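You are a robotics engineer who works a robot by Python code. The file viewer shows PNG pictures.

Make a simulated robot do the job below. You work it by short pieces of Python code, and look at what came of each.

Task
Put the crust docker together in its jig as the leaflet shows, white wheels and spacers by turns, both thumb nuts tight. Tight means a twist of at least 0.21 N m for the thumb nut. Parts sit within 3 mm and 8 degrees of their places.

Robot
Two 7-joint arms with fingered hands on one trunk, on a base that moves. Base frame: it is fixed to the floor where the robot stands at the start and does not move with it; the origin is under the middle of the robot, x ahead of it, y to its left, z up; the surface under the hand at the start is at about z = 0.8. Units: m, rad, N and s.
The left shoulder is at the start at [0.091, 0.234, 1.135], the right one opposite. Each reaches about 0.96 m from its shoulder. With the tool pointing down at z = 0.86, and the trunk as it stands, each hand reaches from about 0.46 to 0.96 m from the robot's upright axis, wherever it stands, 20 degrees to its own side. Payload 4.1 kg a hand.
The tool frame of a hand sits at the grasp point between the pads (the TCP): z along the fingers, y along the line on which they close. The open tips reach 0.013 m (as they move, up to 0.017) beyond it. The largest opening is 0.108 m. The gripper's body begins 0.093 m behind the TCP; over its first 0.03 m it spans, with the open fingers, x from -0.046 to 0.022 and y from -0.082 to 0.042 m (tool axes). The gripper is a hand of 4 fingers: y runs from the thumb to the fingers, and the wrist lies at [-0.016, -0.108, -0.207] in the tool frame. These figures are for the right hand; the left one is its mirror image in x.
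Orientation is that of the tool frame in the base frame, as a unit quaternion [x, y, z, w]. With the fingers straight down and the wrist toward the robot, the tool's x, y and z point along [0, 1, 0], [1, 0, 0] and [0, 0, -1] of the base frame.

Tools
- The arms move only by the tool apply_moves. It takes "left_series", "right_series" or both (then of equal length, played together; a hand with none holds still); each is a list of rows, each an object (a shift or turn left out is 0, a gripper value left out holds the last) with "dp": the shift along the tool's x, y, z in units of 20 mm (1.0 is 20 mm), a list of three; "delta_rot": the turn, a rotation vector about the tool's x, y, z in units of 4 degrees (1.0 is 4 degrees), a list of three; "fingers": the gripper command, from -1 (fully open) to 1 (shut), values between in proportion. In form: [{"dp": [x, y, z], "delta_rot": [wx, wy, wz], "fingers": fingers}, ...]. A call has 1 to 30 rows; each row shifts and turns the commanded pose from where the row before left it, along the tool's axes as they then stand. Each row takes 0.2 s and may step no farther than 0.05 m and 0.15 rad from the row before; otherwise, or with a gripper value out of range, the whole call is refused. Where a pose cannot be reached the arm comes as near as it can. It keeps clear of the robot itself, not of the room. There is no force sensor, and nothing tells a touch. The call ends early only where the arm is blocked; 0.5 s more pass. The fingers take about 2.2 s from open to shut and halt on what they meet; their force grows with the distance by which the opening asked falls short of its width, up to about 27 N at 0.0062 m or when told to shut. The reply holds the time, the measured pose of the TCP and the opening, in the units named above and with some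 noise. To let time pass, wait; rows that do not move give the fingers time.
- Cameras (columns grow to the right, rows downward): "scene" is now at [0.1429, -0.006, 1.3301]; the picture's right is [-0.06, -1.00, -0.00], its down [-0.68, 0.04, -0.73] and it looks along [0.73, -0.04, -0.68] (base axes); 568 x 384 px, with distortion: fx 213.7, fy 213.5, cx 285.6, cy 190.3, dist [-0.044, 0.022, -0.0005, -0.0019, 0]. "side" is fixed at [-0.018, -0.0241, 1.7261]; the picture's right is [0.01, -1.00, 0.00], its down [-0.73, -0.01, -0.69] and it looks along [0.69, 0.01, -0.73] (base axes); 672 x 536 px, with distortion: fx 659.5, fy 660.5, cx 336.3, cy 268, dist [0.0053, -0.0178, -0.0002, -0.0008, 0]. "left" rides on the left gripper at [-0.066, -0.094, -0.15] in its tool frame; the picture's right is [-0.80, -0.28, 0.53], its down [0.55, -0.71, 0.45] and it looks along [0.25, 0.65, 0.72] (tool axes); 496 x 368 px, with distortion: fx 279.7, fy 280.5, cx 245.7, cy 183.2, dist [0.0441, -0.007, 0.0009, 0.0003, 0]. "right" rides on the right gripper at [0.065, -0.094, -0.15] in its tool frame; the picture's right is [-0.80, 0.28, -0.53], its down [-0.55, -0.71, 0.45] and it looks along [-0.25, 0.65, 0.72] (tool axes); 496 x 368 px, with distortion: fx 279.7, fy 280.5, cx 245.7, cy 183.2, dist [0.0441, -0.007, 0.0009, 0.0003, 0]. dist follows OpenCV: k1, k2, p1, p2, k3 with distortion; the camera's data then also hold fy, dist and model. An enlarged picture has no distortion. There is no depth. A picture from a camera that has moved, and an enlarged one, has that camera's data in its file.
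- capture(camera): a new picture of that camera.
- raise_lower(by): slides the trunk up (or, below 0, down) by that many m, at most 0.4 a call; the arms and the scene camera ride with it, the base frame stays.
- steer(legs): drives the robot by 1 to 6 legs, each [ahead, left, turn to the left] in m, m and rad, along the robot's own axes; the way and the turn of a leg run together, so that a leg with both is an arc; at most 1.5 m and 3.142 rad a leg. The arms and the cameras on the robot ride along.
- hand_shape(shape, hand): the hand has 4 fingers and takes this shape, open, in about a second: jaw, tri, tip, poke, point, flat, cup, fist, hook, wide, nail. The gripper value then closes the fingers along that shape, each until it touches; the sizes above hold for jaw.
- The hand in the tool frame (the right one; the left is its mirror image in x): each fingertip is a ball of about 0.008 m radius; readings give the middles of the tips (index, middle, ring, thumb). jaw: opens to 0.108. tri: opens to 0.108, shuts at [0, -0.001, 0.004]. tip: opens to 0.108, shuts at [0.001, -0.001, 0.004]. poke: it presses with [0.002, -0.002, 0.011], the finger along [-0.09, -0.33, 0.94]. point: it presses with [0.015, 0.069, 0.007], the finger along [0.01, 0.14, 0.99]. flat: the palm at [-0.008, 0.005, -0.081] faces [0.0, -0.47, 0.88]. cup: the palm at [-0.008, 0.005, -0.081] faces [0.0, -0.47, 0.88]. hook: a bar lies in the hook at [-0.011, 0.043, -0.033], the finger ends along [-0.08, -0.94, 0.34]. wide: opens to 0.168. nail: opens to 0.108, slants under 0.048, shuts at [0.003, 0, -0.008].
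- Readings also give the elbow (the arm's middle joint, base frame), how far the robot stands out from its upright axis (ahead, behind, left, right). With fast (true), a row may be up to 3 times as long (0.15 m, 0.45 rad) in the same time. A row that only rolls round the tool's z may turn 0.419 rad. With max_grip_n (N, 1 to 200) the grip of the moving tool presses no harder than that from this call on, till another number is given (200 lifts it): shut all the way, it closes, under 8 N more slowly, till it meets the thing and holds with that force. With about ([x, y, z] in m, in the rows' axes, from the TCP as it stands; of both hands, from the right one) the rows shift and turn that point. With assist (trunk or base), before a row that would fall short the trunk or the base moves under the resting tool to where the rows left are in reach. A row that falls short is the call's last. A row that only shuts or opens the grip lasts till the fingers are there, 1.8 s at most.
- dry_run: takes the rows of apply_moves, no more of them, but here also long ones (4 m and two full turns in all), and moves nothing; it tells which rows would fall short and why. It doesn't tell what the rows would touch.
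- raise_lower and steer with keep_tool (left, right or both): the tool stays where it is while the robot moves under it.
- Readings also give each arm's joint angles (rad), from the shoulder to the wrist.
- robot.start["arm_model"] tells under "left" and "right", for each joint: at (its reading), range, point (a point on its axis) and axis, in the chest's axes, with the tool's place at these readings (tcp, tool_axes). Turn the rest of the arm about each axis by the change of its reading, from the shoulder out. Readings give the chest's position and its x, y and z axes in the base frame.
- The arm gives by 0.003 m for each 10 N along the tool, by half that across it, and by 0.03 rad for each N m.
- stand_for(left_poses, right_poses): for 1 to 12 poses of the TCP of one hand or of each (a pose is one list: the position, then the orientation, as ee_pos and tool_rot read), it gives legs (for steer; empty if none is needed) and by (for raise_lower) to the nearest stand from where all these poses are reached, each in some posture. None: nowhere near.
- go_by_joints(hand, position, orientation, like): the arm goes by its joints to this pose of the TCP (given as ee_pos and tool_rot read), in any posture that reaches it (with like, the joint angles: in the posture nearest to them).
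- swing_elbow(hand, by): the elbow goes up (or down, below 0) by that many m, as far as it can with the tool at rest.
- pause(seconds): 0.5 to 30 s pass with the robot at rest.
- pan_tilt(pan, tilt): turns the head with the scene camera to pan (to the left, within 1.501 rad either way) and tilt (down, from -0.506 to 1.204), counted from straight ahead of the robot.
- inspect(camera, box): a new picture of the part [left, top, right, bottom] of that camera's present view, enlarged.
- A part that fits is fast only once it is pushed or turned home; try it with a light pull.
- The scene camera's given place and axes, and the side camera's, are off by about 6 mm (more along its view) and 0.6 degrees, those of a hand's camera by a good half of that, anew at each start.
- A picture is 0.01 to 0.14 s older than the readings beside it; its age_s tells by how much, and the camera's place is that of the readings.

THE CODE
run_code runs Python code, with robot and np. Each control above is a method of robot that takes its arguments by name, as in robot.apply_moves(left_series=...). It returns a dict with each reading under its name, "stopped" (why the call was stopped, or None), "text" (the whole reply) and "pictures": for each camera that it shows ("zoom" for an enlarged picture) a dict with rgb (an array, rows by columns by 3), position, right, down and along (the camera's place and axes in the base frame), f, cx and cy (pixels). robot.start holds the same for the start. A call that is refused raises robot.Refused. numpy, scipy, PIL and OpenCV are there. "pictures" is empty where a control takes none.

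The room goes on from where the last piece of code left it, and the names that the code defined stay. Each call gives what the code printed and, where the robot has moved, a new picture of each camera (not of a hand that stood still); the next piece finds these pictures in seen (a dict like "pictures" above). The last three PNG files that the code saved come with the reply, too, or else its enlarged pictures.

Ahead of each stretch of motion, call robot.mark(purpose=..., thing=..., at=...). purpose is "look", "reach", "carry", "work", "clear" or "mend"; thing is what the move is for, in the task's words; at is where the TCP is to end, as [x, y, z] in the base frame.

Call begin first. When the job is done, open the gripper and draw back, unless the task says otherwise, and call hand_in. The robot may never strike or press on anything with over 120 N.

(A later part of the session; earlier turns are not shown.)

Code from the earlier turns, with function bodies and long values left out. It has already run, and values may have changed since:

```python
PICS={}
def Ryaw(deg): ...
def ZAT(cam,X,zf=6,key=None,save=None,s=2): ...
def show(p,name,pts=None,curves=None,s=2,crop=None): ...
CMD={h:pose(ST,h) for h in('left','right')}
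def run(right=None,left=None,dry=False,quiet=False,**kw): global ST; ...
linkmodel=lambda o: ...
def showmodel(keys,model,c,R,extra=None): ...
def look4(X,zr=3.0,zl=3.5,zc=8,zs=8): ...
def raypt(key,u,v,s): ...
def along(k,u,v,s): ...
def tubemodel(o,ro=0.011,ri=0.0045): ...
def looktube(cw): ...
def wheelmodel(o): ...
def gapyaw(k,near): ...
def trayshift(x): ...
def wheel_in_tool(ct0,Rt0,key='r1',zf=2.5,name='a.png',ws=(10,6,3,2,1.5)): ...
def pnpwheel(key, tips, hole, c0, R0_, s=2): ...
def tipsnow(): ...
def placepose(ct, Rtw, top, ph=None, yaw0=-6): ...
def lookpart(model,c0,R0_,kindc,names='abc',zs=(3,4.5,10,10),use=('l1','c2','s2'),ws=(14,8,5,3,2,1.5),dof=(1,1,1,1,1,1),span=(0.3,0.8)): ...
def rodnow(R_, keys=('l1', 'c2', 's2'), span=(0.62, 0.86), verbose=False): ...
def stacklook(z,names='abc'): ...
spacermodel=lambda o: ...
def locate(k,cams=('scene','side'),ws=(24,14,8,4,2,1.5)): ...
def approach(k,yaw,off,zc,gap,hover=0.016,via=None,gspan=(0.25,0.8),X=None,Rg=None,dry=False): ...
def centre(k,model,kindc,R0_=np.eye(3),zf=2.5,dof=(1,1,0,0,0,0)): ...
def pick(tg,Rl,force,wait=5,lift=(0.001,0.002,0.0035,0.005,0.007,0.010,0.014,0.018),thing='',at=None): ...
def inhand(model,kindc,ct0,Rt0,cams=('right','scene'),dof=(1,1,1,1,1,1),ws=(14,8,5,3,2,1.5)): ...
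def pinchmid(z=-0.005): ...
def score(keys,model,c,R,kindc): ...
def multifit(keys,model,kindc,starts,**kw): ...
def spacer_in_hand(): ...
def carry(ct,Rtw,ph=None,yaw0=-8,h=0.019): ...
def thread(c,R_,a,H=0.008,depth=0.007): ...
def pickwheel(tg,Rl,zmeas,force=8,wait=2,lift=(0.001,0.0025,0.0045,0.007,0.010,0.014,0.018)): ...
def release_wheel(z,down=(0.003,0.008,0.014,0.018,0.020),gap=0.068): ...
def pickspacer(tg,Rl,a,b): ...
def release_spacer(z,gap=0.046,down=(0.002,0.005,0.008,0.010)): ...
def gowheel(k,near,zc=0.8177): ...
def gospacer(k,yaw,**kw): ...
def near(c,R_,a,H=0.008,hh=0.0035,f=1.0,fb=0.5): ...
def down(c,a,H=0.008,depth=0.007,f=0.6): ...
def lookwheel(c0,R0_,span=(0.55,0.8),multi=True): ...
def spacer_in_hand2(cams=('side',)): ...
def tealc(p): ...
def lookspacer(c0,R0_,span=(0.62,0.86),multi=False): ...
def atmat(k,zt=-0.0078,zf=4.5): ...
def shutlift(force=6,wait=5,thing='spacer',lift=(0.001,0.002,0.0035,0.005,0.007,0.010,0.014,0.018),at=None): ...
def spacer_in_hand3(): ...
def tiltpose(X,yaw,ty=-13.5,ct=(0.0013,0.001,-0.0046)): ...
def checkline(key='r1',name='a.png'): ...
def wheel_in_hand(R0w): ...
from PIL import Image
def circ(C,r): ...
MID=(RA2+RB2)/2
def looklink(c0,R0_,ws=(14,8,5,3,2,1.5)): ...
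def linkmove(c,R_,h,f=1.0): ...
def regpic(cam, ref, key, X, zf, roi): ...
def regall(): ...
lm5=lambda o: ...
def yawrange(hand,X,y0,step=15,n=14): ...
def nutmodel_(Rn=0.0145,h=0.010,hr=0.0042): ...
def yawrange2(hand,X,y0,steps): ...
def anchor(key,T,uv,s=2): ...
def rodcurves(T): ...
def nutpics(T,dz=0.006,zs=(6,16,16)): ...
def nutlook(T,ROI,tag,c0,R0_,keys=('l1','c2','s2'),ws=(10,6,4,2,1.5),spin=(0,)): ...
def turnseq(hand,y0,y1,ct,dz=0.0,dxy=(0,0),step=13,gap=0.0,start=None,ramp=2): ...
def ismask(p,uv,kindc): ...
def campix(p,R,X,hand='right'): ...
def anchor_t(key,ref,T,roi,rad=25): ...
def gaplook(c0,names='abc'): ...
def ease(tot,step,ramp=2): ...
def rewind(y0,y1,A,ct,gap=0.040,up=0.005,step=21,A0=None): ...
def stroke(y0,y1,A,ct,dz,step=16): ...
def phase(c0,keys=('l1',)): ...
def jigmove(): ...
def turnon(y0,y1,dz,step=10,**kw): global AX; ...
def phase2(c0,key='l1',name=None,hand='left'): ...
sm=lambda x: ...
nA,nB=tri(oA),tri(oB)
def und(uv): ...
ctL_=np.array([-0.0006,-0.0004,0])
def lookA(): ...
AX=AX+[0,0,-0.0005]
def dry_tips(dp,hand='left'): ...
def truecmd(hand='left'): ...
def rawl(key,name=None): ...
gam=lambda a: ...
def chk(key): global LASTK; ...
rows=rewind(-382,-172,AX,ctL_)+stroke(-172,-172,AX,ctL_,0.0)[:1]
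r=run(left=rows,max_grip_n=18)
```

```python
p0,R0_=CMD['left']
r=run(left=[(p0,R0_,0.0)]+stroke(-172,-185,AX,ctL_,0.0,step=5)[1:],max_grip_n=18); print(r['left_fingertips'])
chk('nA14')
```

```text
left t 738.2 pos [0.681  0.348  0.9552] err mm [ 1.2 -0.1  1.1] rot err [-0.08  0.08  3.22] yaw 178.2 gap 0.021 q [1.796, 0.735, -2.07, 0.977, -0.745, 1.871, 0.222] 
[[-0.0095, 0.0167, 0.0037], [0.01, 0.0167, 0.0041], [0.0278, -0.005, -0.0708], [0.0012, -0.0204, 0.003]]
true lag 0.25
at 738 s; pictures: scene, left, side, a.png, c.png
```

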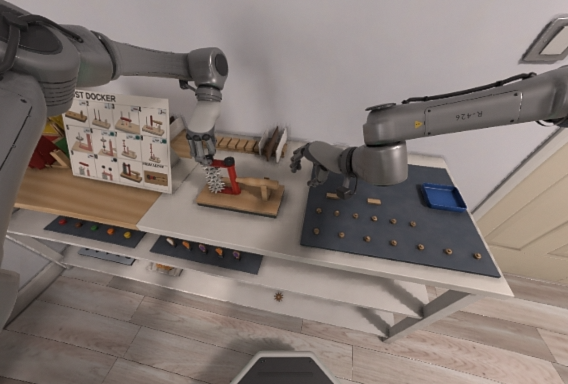

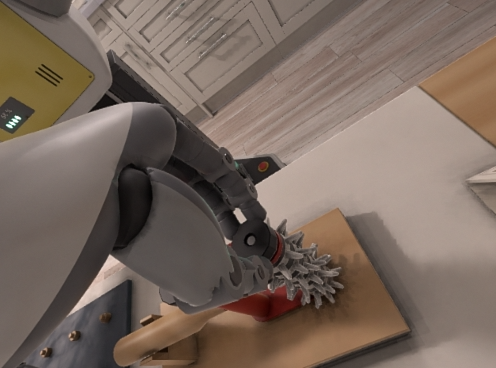

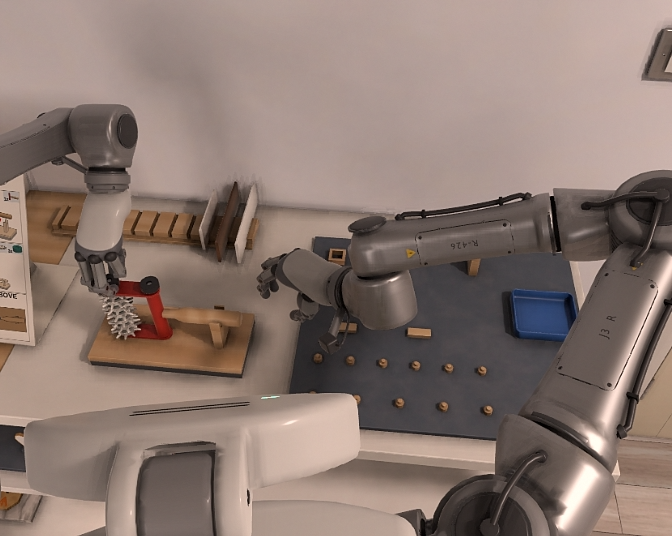

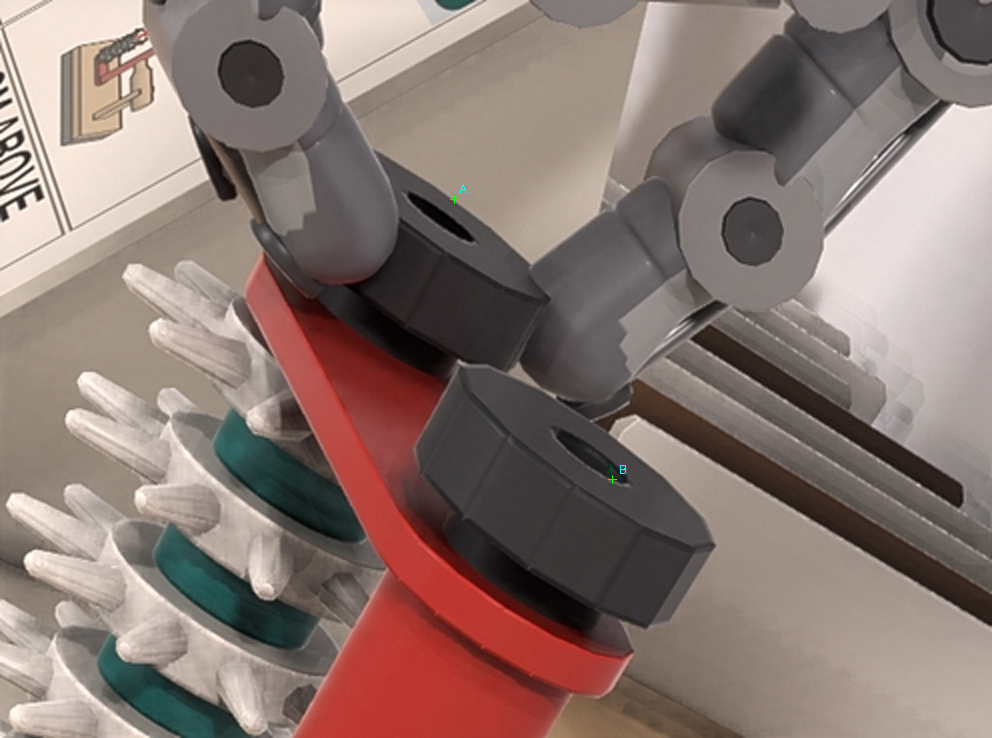

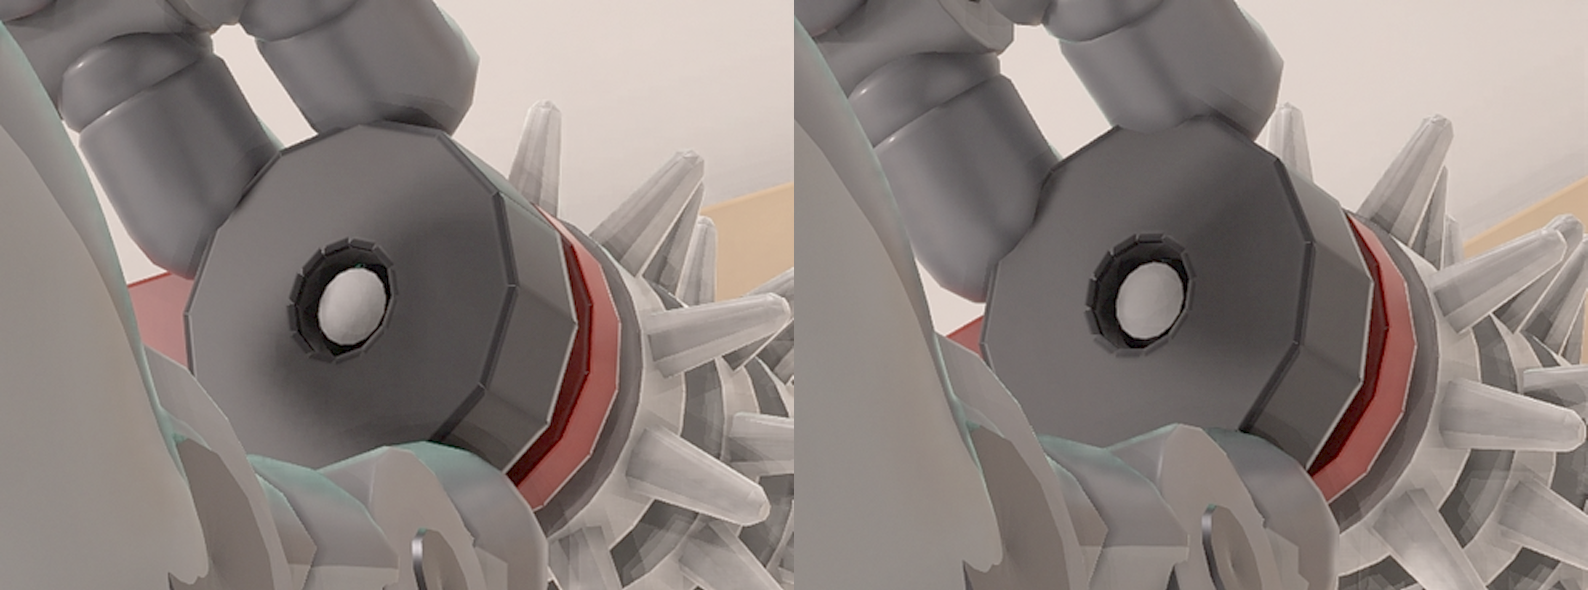

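```python
r=turnon(-185,-197,0.0,step=5,max_grip_n=21)
chk('nA15')
```

```text
left t 739.8 pos [0.6809 0.3481 0.9551] err mm [ 1.2 -0.1  1. ] rot err [-0.23  0.12  3.44] yaw 166.4 gap 0.0203 q [1.817, 0.717, -2.065, 1.004, -0.843, 1.883, 0.061] 
[[-0.0095, 0.0167, 0.0037], [0.01, 0.0167, 0.0041], [0.0278, -0.005, -0.0708], [0.0012, -0.0204, 0.003]]
true lag 0.47
at 740 s; pictures: scene, left, side, a.png, c.png
```

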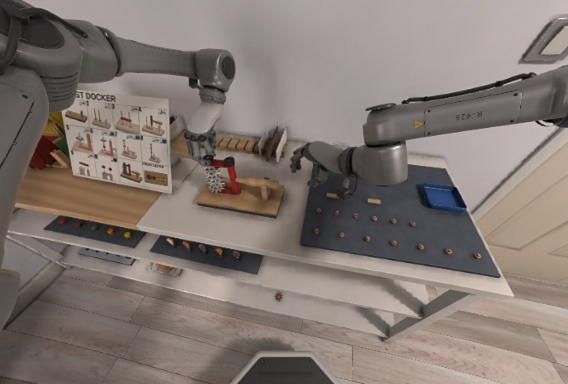

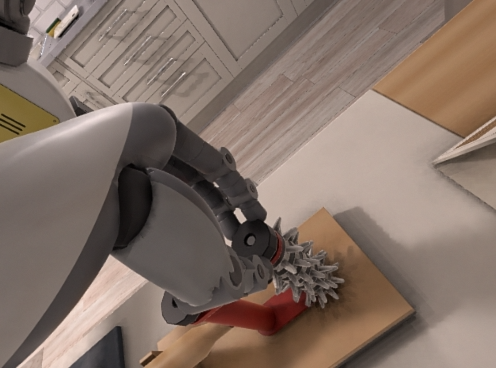

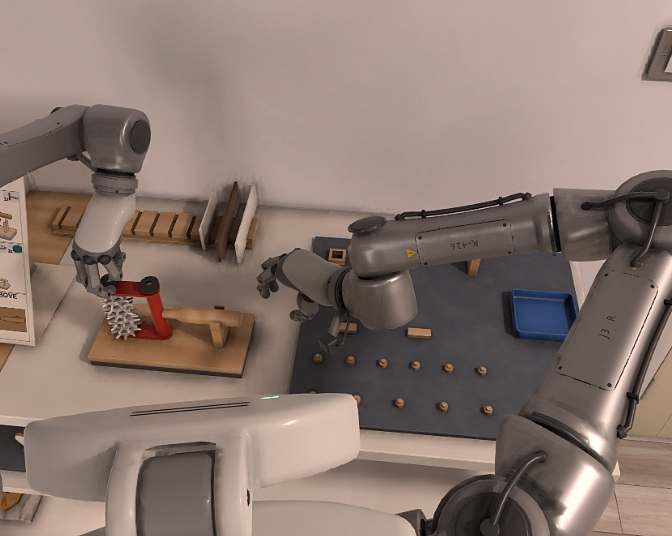

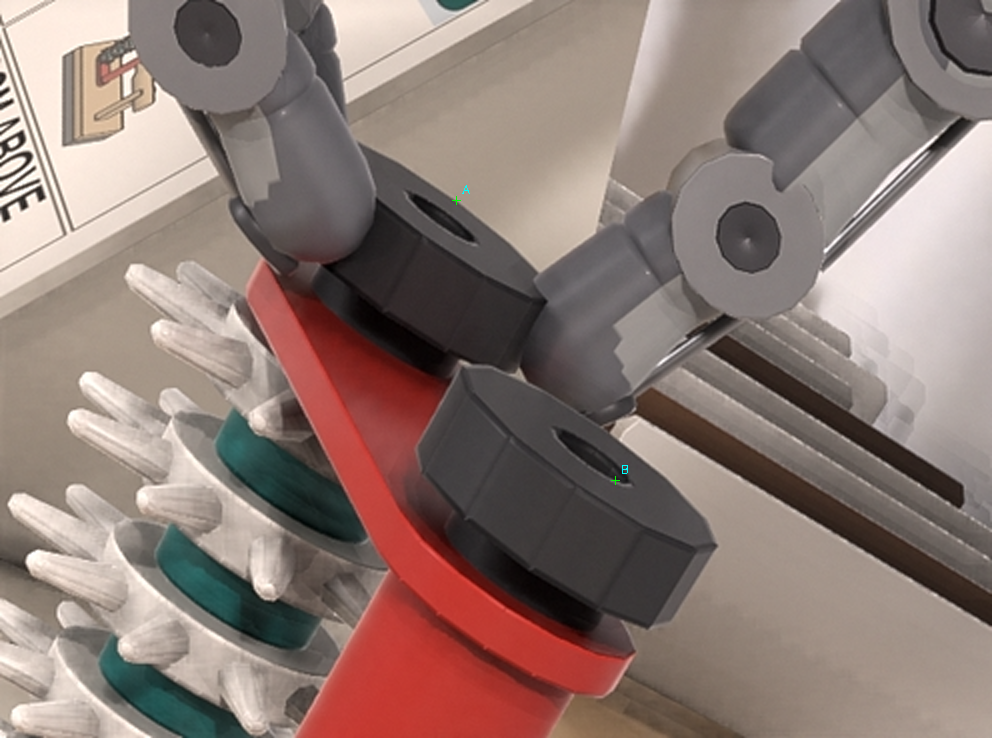

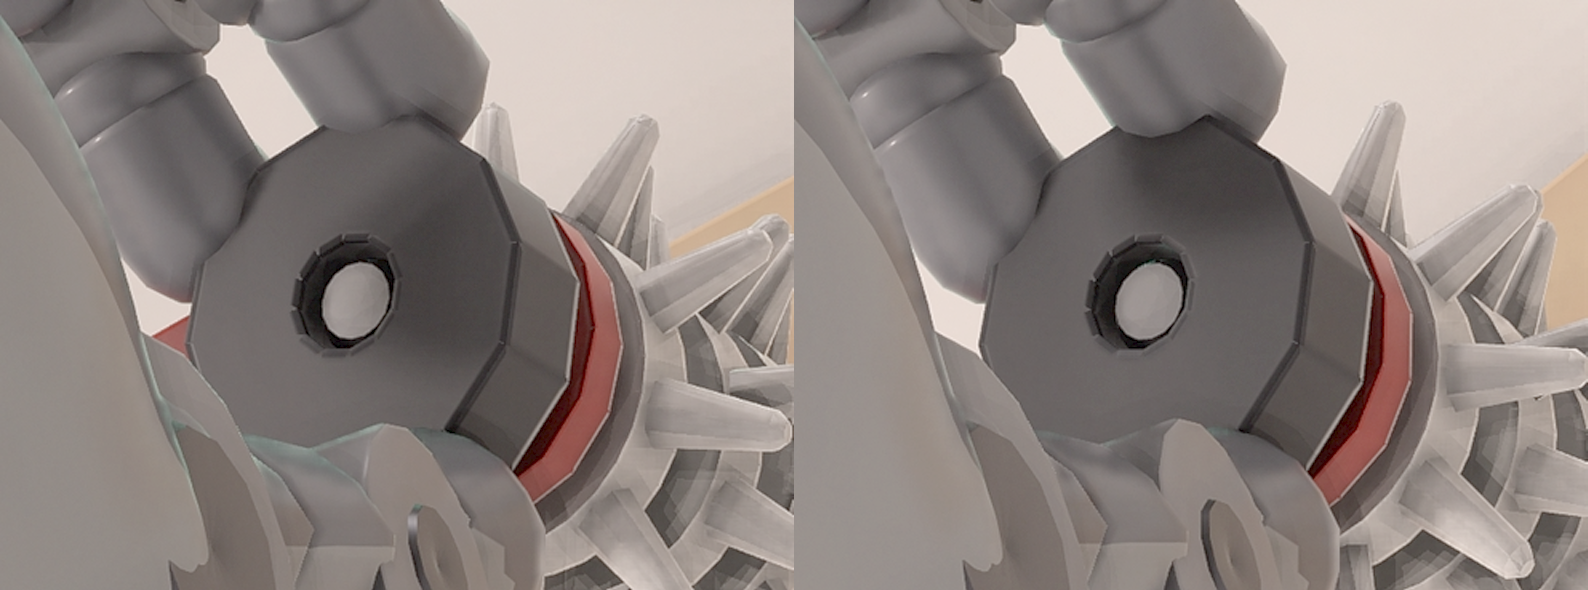

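```python
r=turnon(-197,-213,0.0,step=6)
chk('nA16')
```

```text
left t 741.3 pos [0.6804 0.3482 0.955 ] err mm [ 0.8 -0.1  0.9] rot err [-0.25 -0.26  3.36] yaw 150.4 gap 0.0203 q [1.854, 0.714, -2.056, 1.084, -0.984, 1.859, -0.138] 
[[-0.0095, 0.0167, 0.0037], [0.01, 0.0167, 0.0041], [0.0278, -0.005, -0.0708], [0.0012, -0.0204, 0.003]]
true lag 0.39
at 741 s; pictures: scene, left, side, a.png, c.png
```

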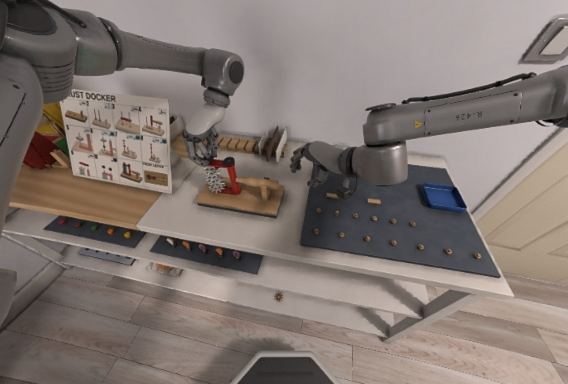

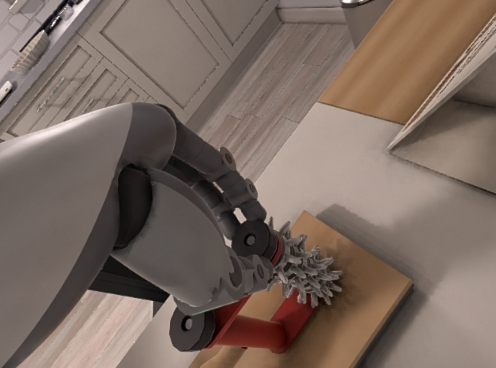

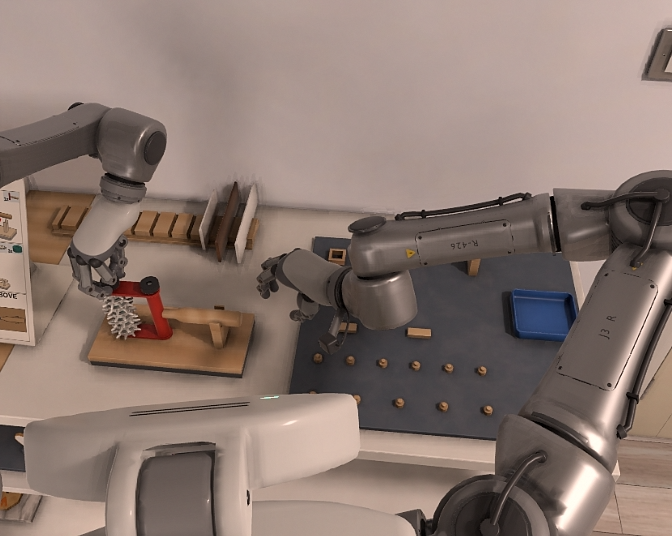

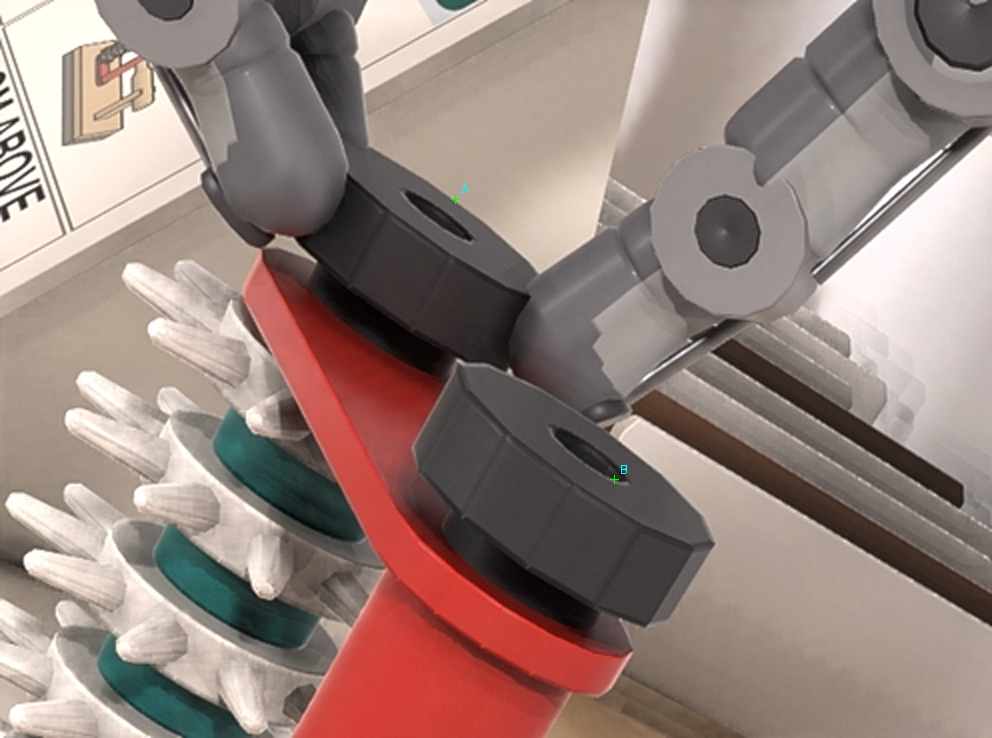

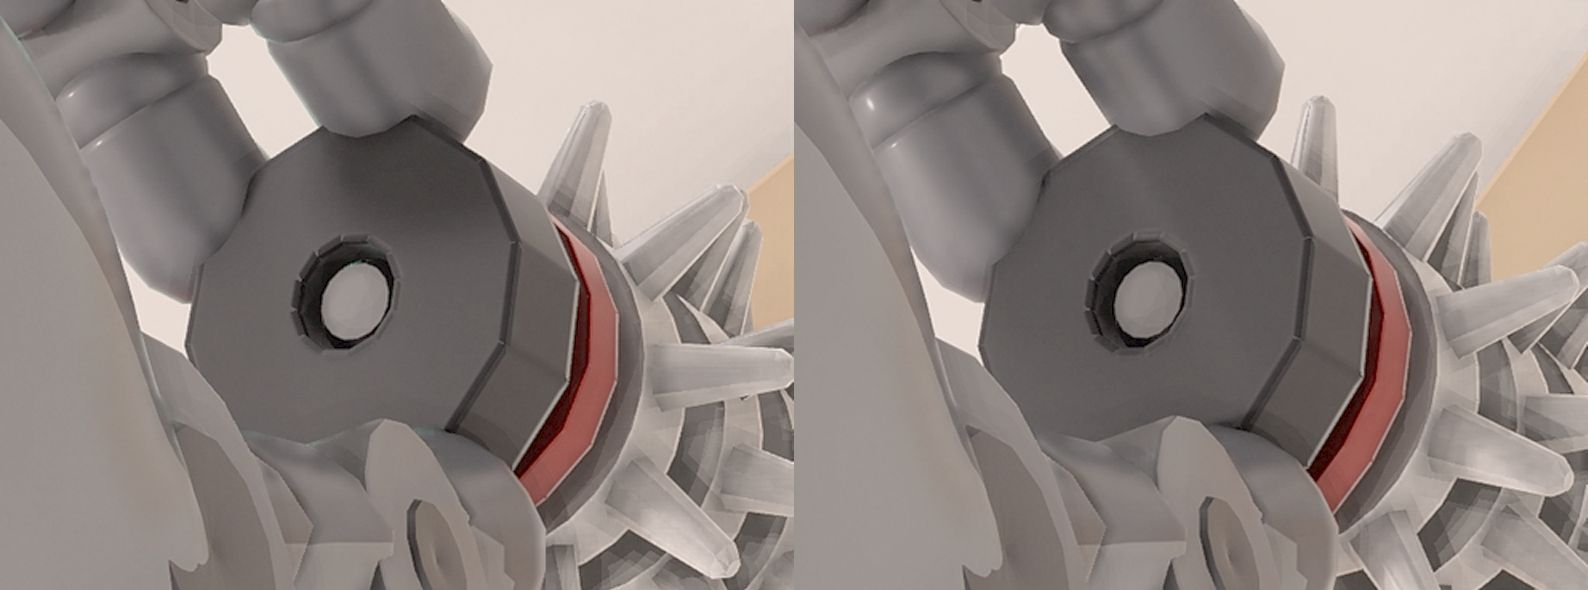

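```python
r=turnon(-213,-233,0.0,step=7)
chk('nA17')
```

```text
left t 742.8 pos [0.6805 0.3483 0.9552] err mm [ 0.9 -0.3  1.1] rot err [-0.25  0.04  3.35] yaw 130.3 gap 0.0199 q [1.897, 0.726, -2.044, 1.203, -1.152, 1.801, -0.37] 
[[-0.0095, 0.0167, 0.0037], [0.01, 0.0167, 0.0041], [0.0278, -0.005, -0.0708], [0.0012, -0.0204, 0.003]]
true lag 0.38
at 743 s; pictures: scene, left, side, a.png, c.png
```

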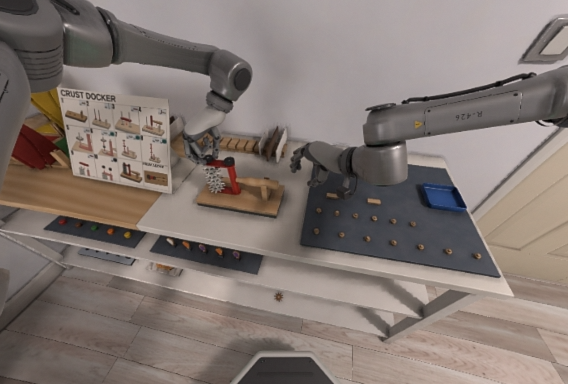

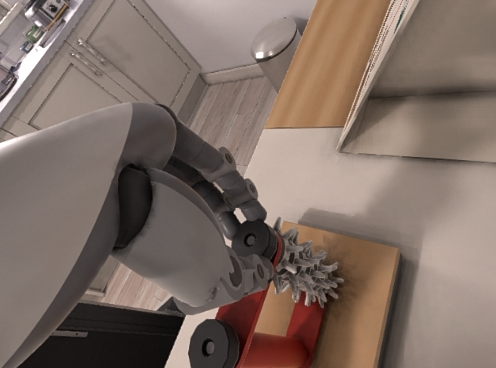

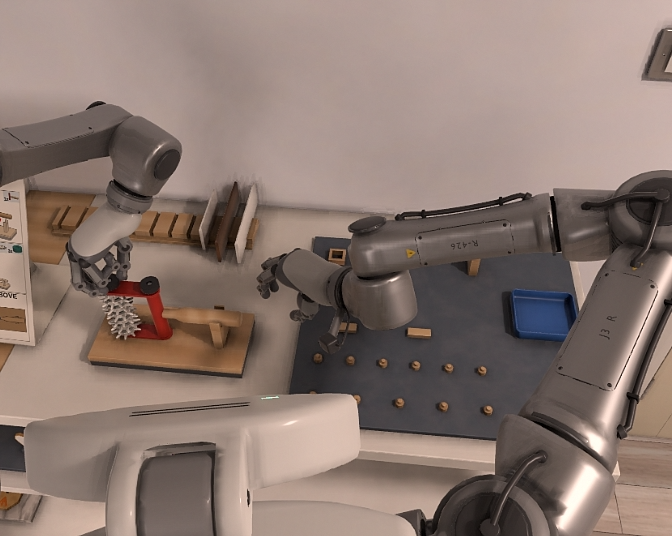

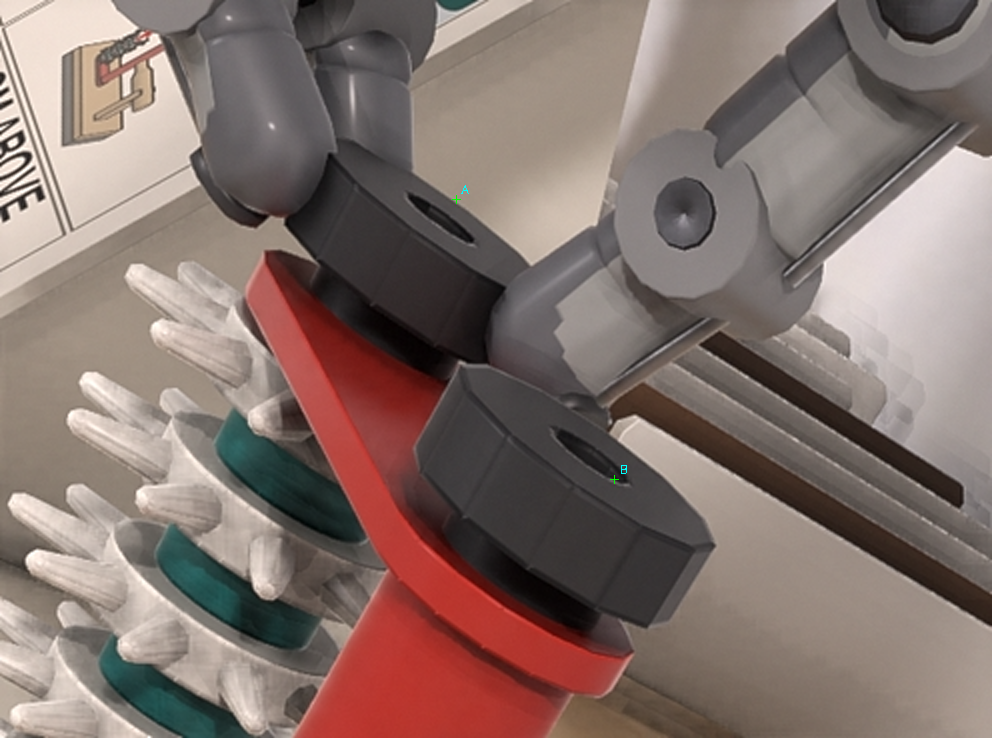

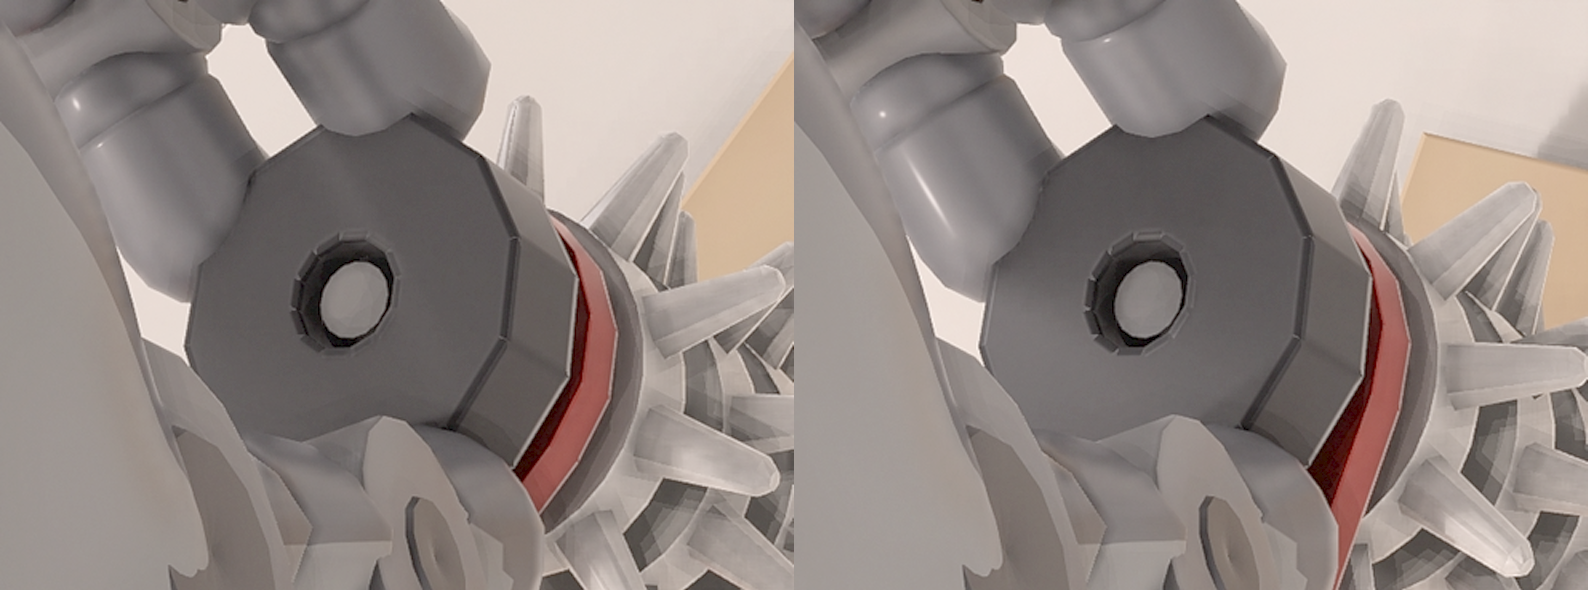

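```python
r=turnon(-233,-255,0.0,step=8)
chk('nA18')
```

```text
left t 744.4 pos [0.6805 0.3485 0.9551] err mm [ 0.9 -0.4  1. ] rot err [ 0.13 -0.1   3.19] yaw 108.2 gap 0.0199 q [1.953, 0.759, -2.047, 1.368, -1.321, 1.682, -0.595] 
[[-0.0095, 0.0167, 0.0037], [0.01, 0.0167, 0.0041], [0.0278, -0.005, -0.0708], [0.0012, -0.0204, 0.003]]
true lag 0.22
at 744 s; pictures: scene, left, side, a.png, c.png
```

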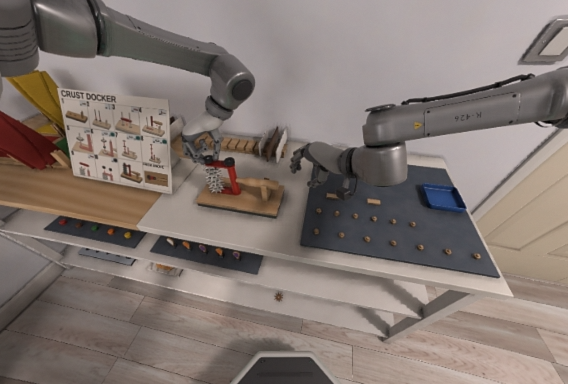

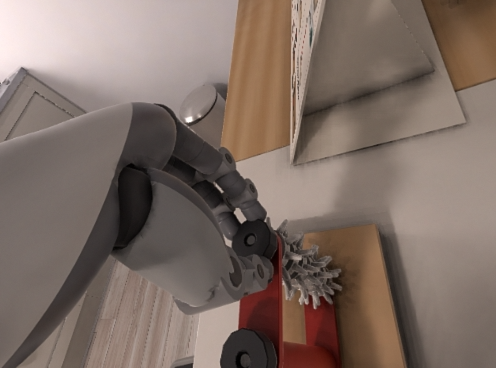

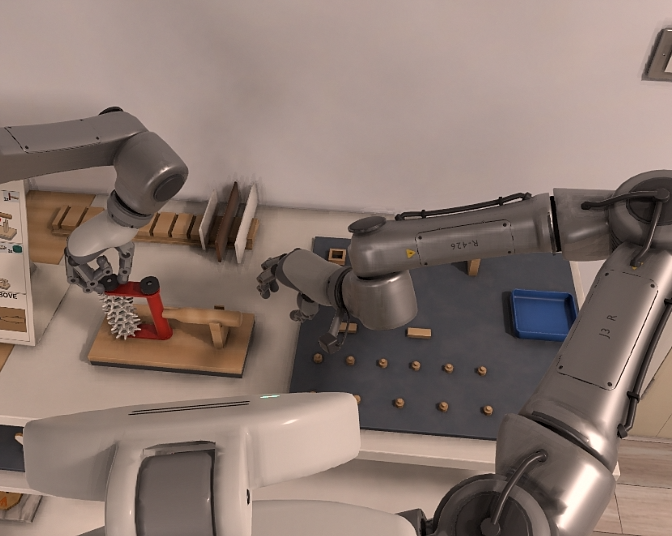

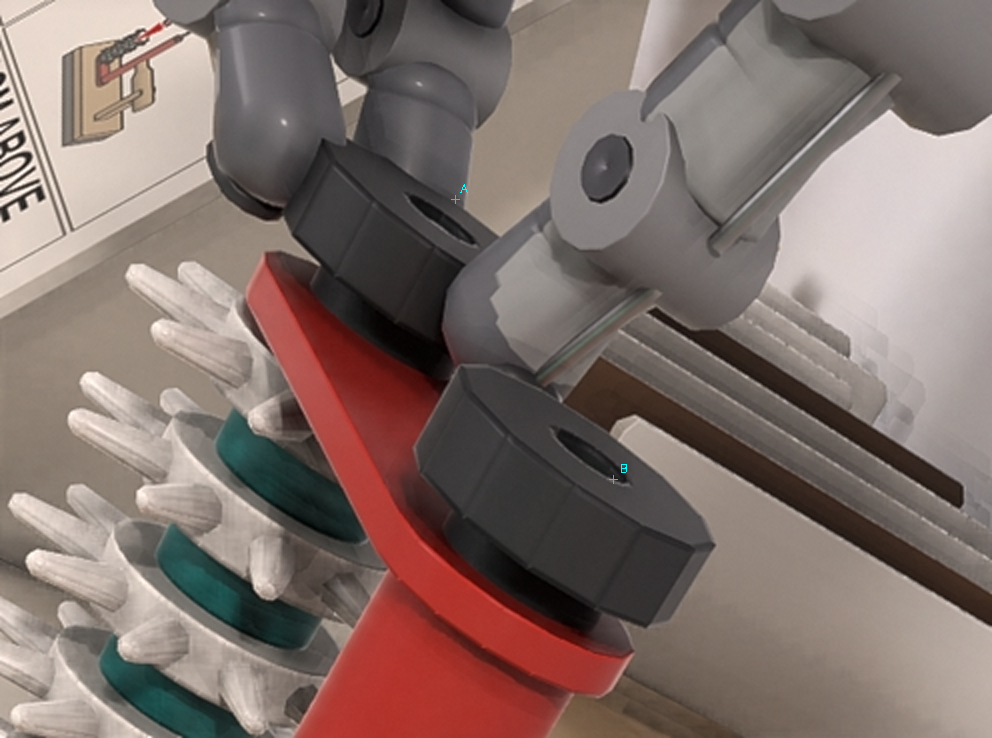

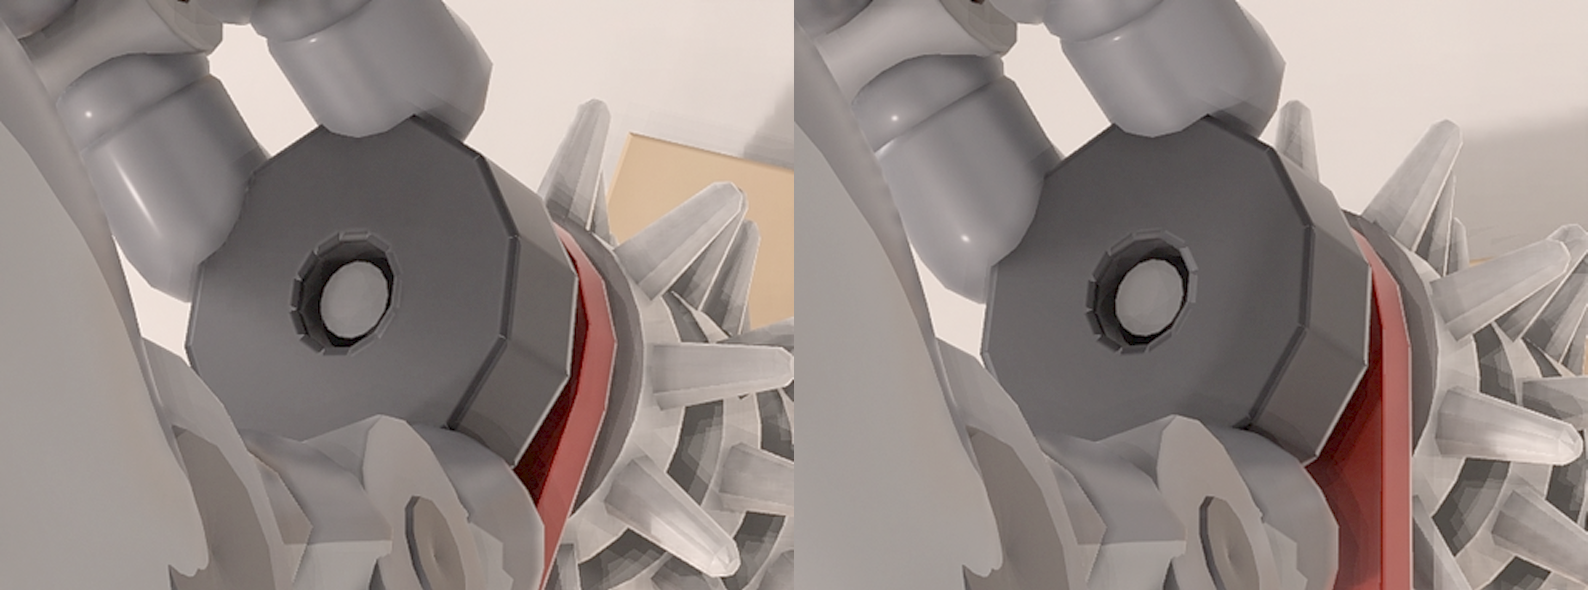

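```python
r=turnon(-255,-271,0.0,step=6)
chk('nA19')
```

```text
left t 745.9 pos [0.6782 0.3489 0.9562] err mm [-1.5 -0.1  2.1] rot err [0.   0.23 3.29] yaw 92.3 gap 0.0196 q [1.977, 0.803, -2.032, 1.487, -1.447, 1.595, -0.757] 
[[-0.0091, 0.0169, 0.0038], [0.0092, 0.0161, 0.0041], [0.0278, -0.005, -0.0708], [0.0012, -0.0204, 0.003]]
true lag 0.32
at 746 s; pictures: scene, left, side, a.png, c.png
```

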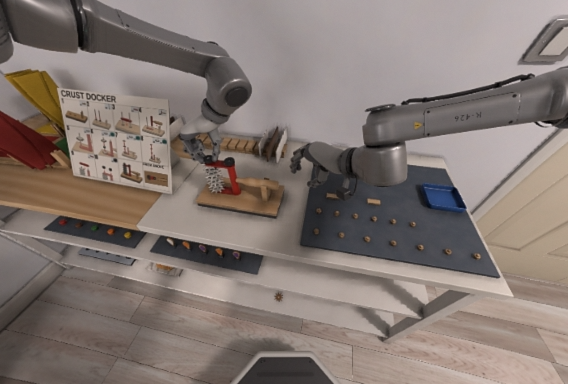

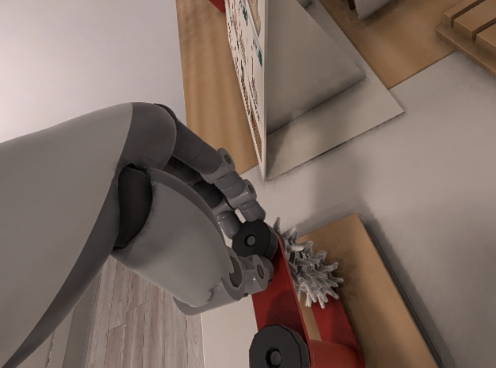

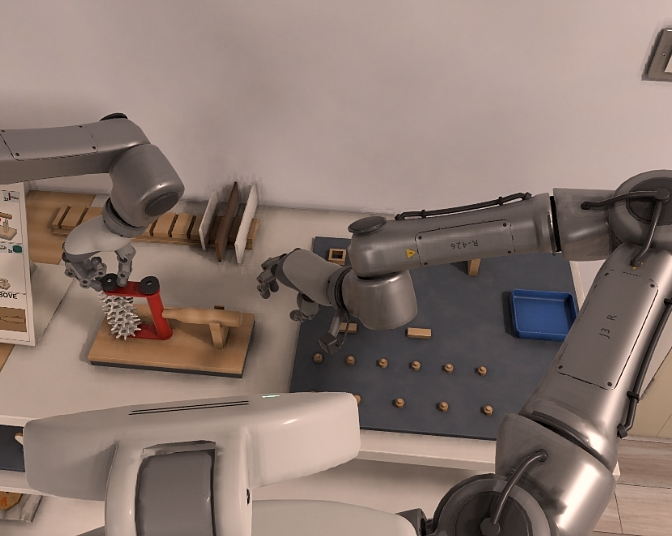

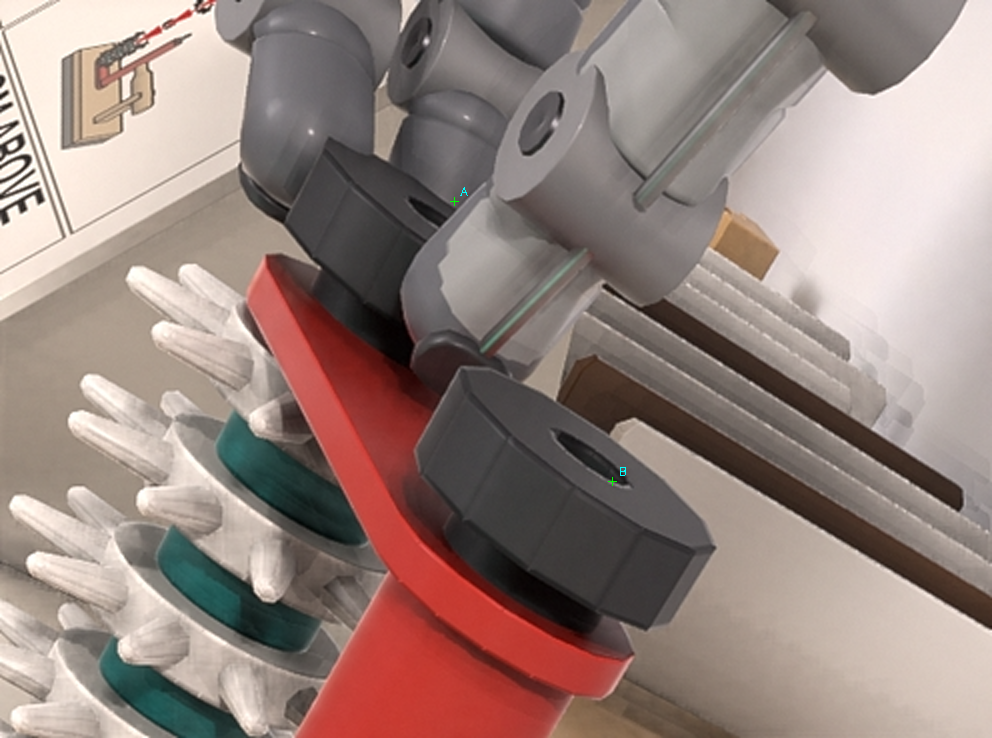

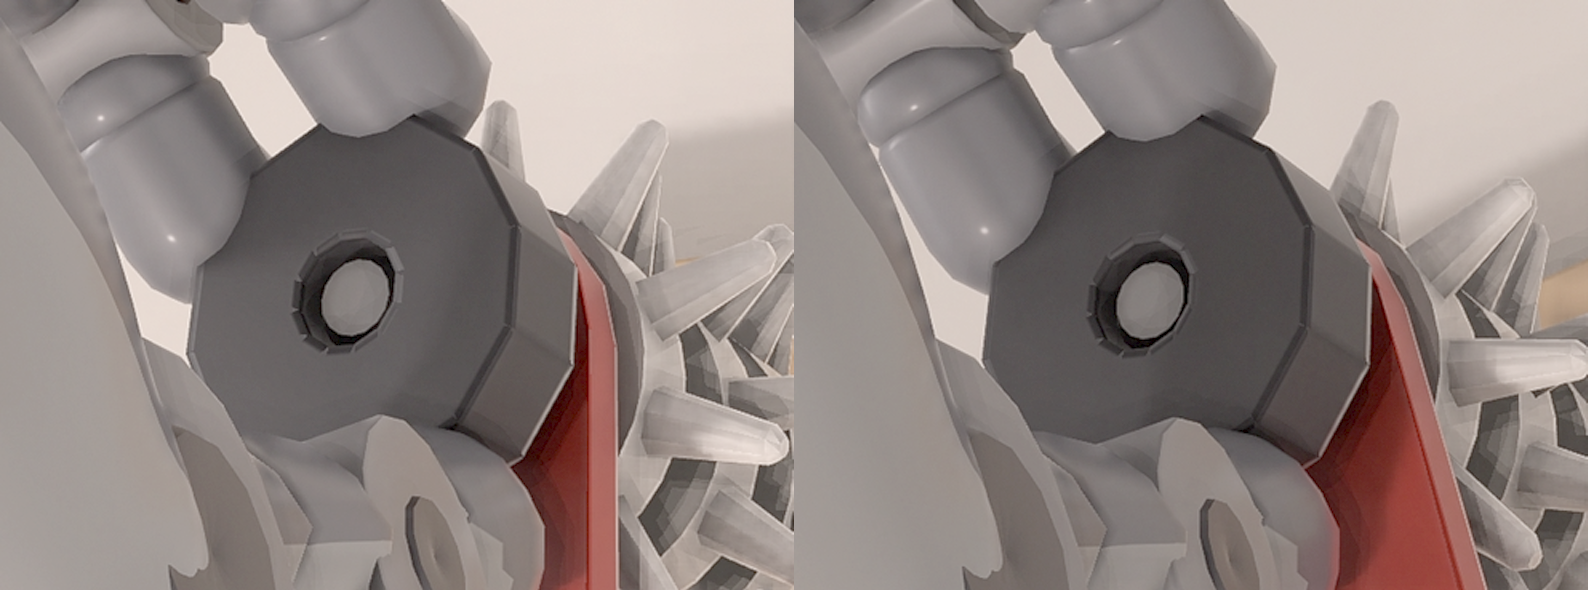

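```python
r=turnon(-271,-296,0.0,step=9)
chk('nA20')
```

```text
left t 747.4 pos [0.6783 0.3486 0.9566] err mm [-1.6 -0.6  2.5] rot err [0.16 0.2  3.16] yaw 67.2 gap 0.0214 q [2.019, 0.892, -2.032, 1.667, -1.63, 1.412, -1.012] 
[[-0.0093, 0.018, 0.0037], [0.0093, 0.0144, 0.0042], [0.0278, -0.005, -0.0708], [0.0, -0.02, 0.0016]]
true lag 0.19
at 747 s; pictures: scene, left, side, a.png, c.png
```

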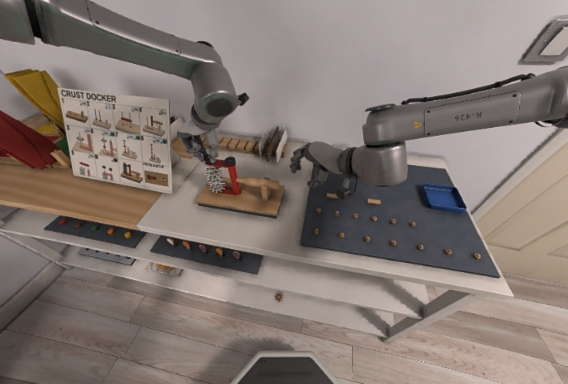

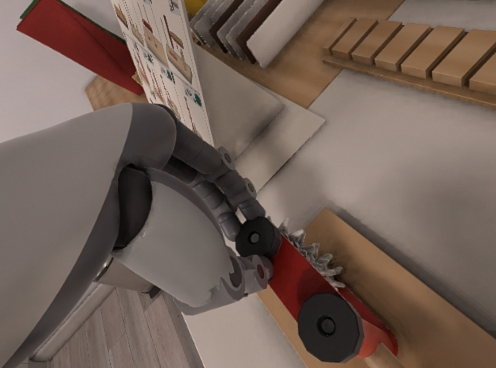

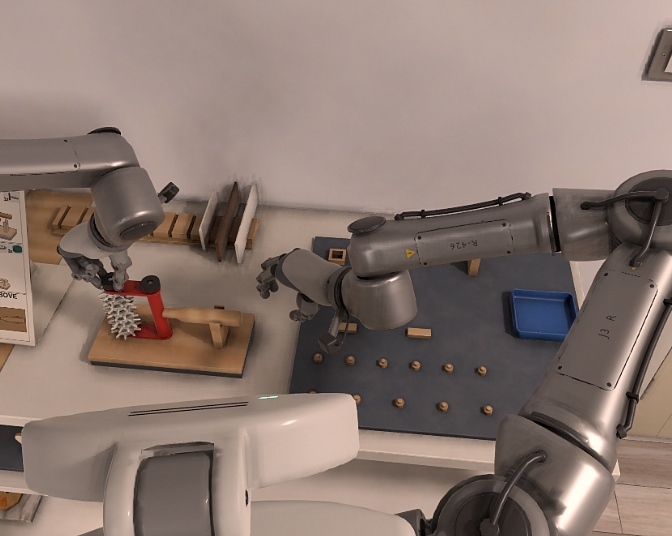

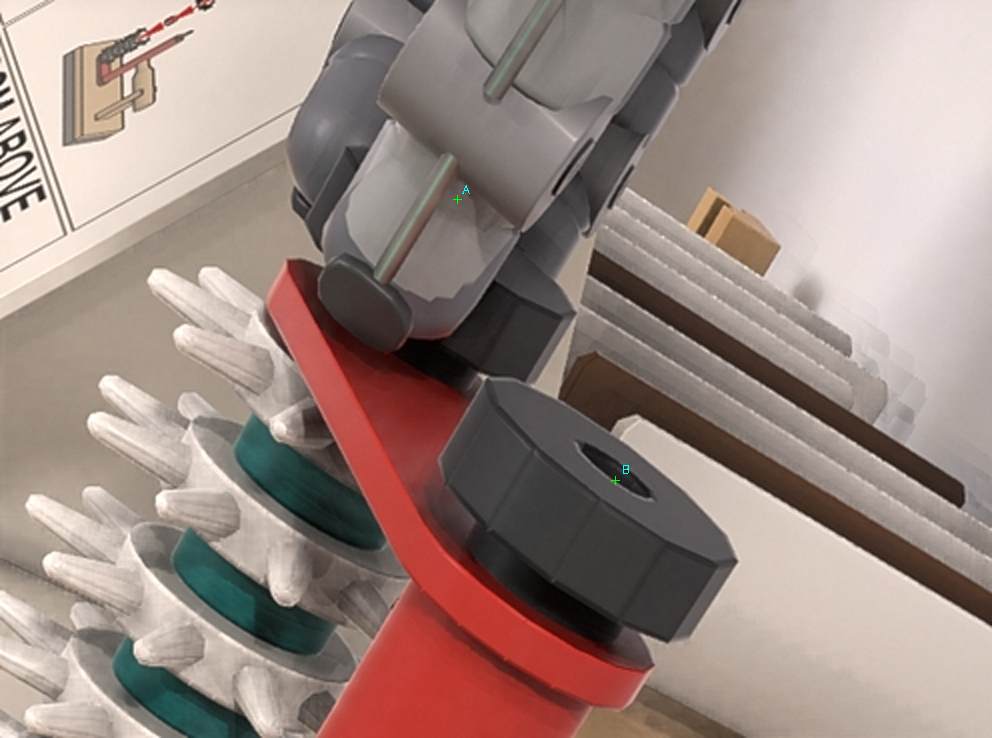

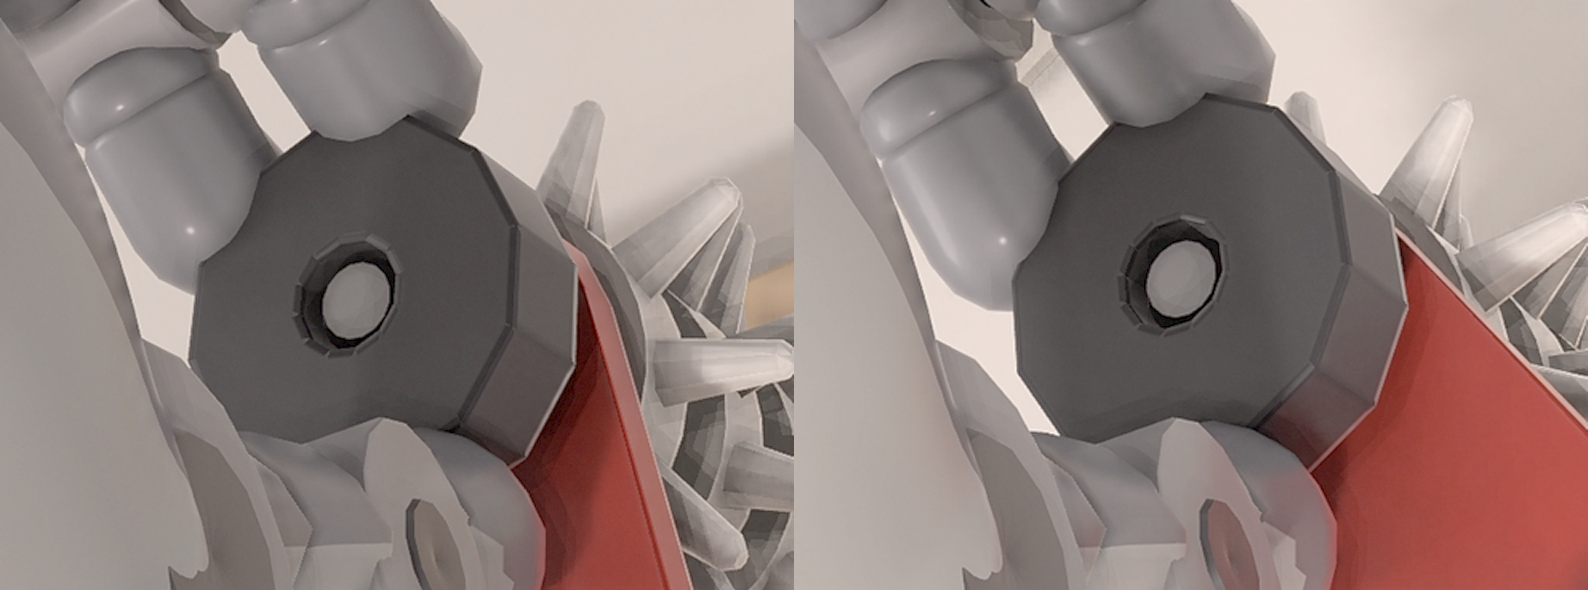

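```python
robot.mark(purpose='work',thing='thumb nut on the wheel rod',at=[0.679,0.3485,0.9565])
rows=rewind(-296,-165,AX,ctL_); R=Ryaw(-165); g=AX-R@ctL_
r=run(left=rows+[(g,R,0.0)]*4,max_grip_n=26); print(r['left_fingertips'])
chk('nA21')
```

```text
left t 752.7 pos [0.6785 0.3474 0.9556] err mm [-1.5 -0.5  1.5] rot err [-0.02  0.16  2.98] yaw -162.0 gap 0.0199 q [1.756, 0.789, -2.044, 0.983, -0.607, 1.801, 0.511] 
[[-0.0091, 0.0184, 0.0051], [0.0089, 0.016, 0.0041], [0.0272, -0.0074, -0.0669], [0.0003, -0.0201, 0.0033]]
true lag 0.01
at 753 s; pictures: scene, left, side, a.png, c.png
```

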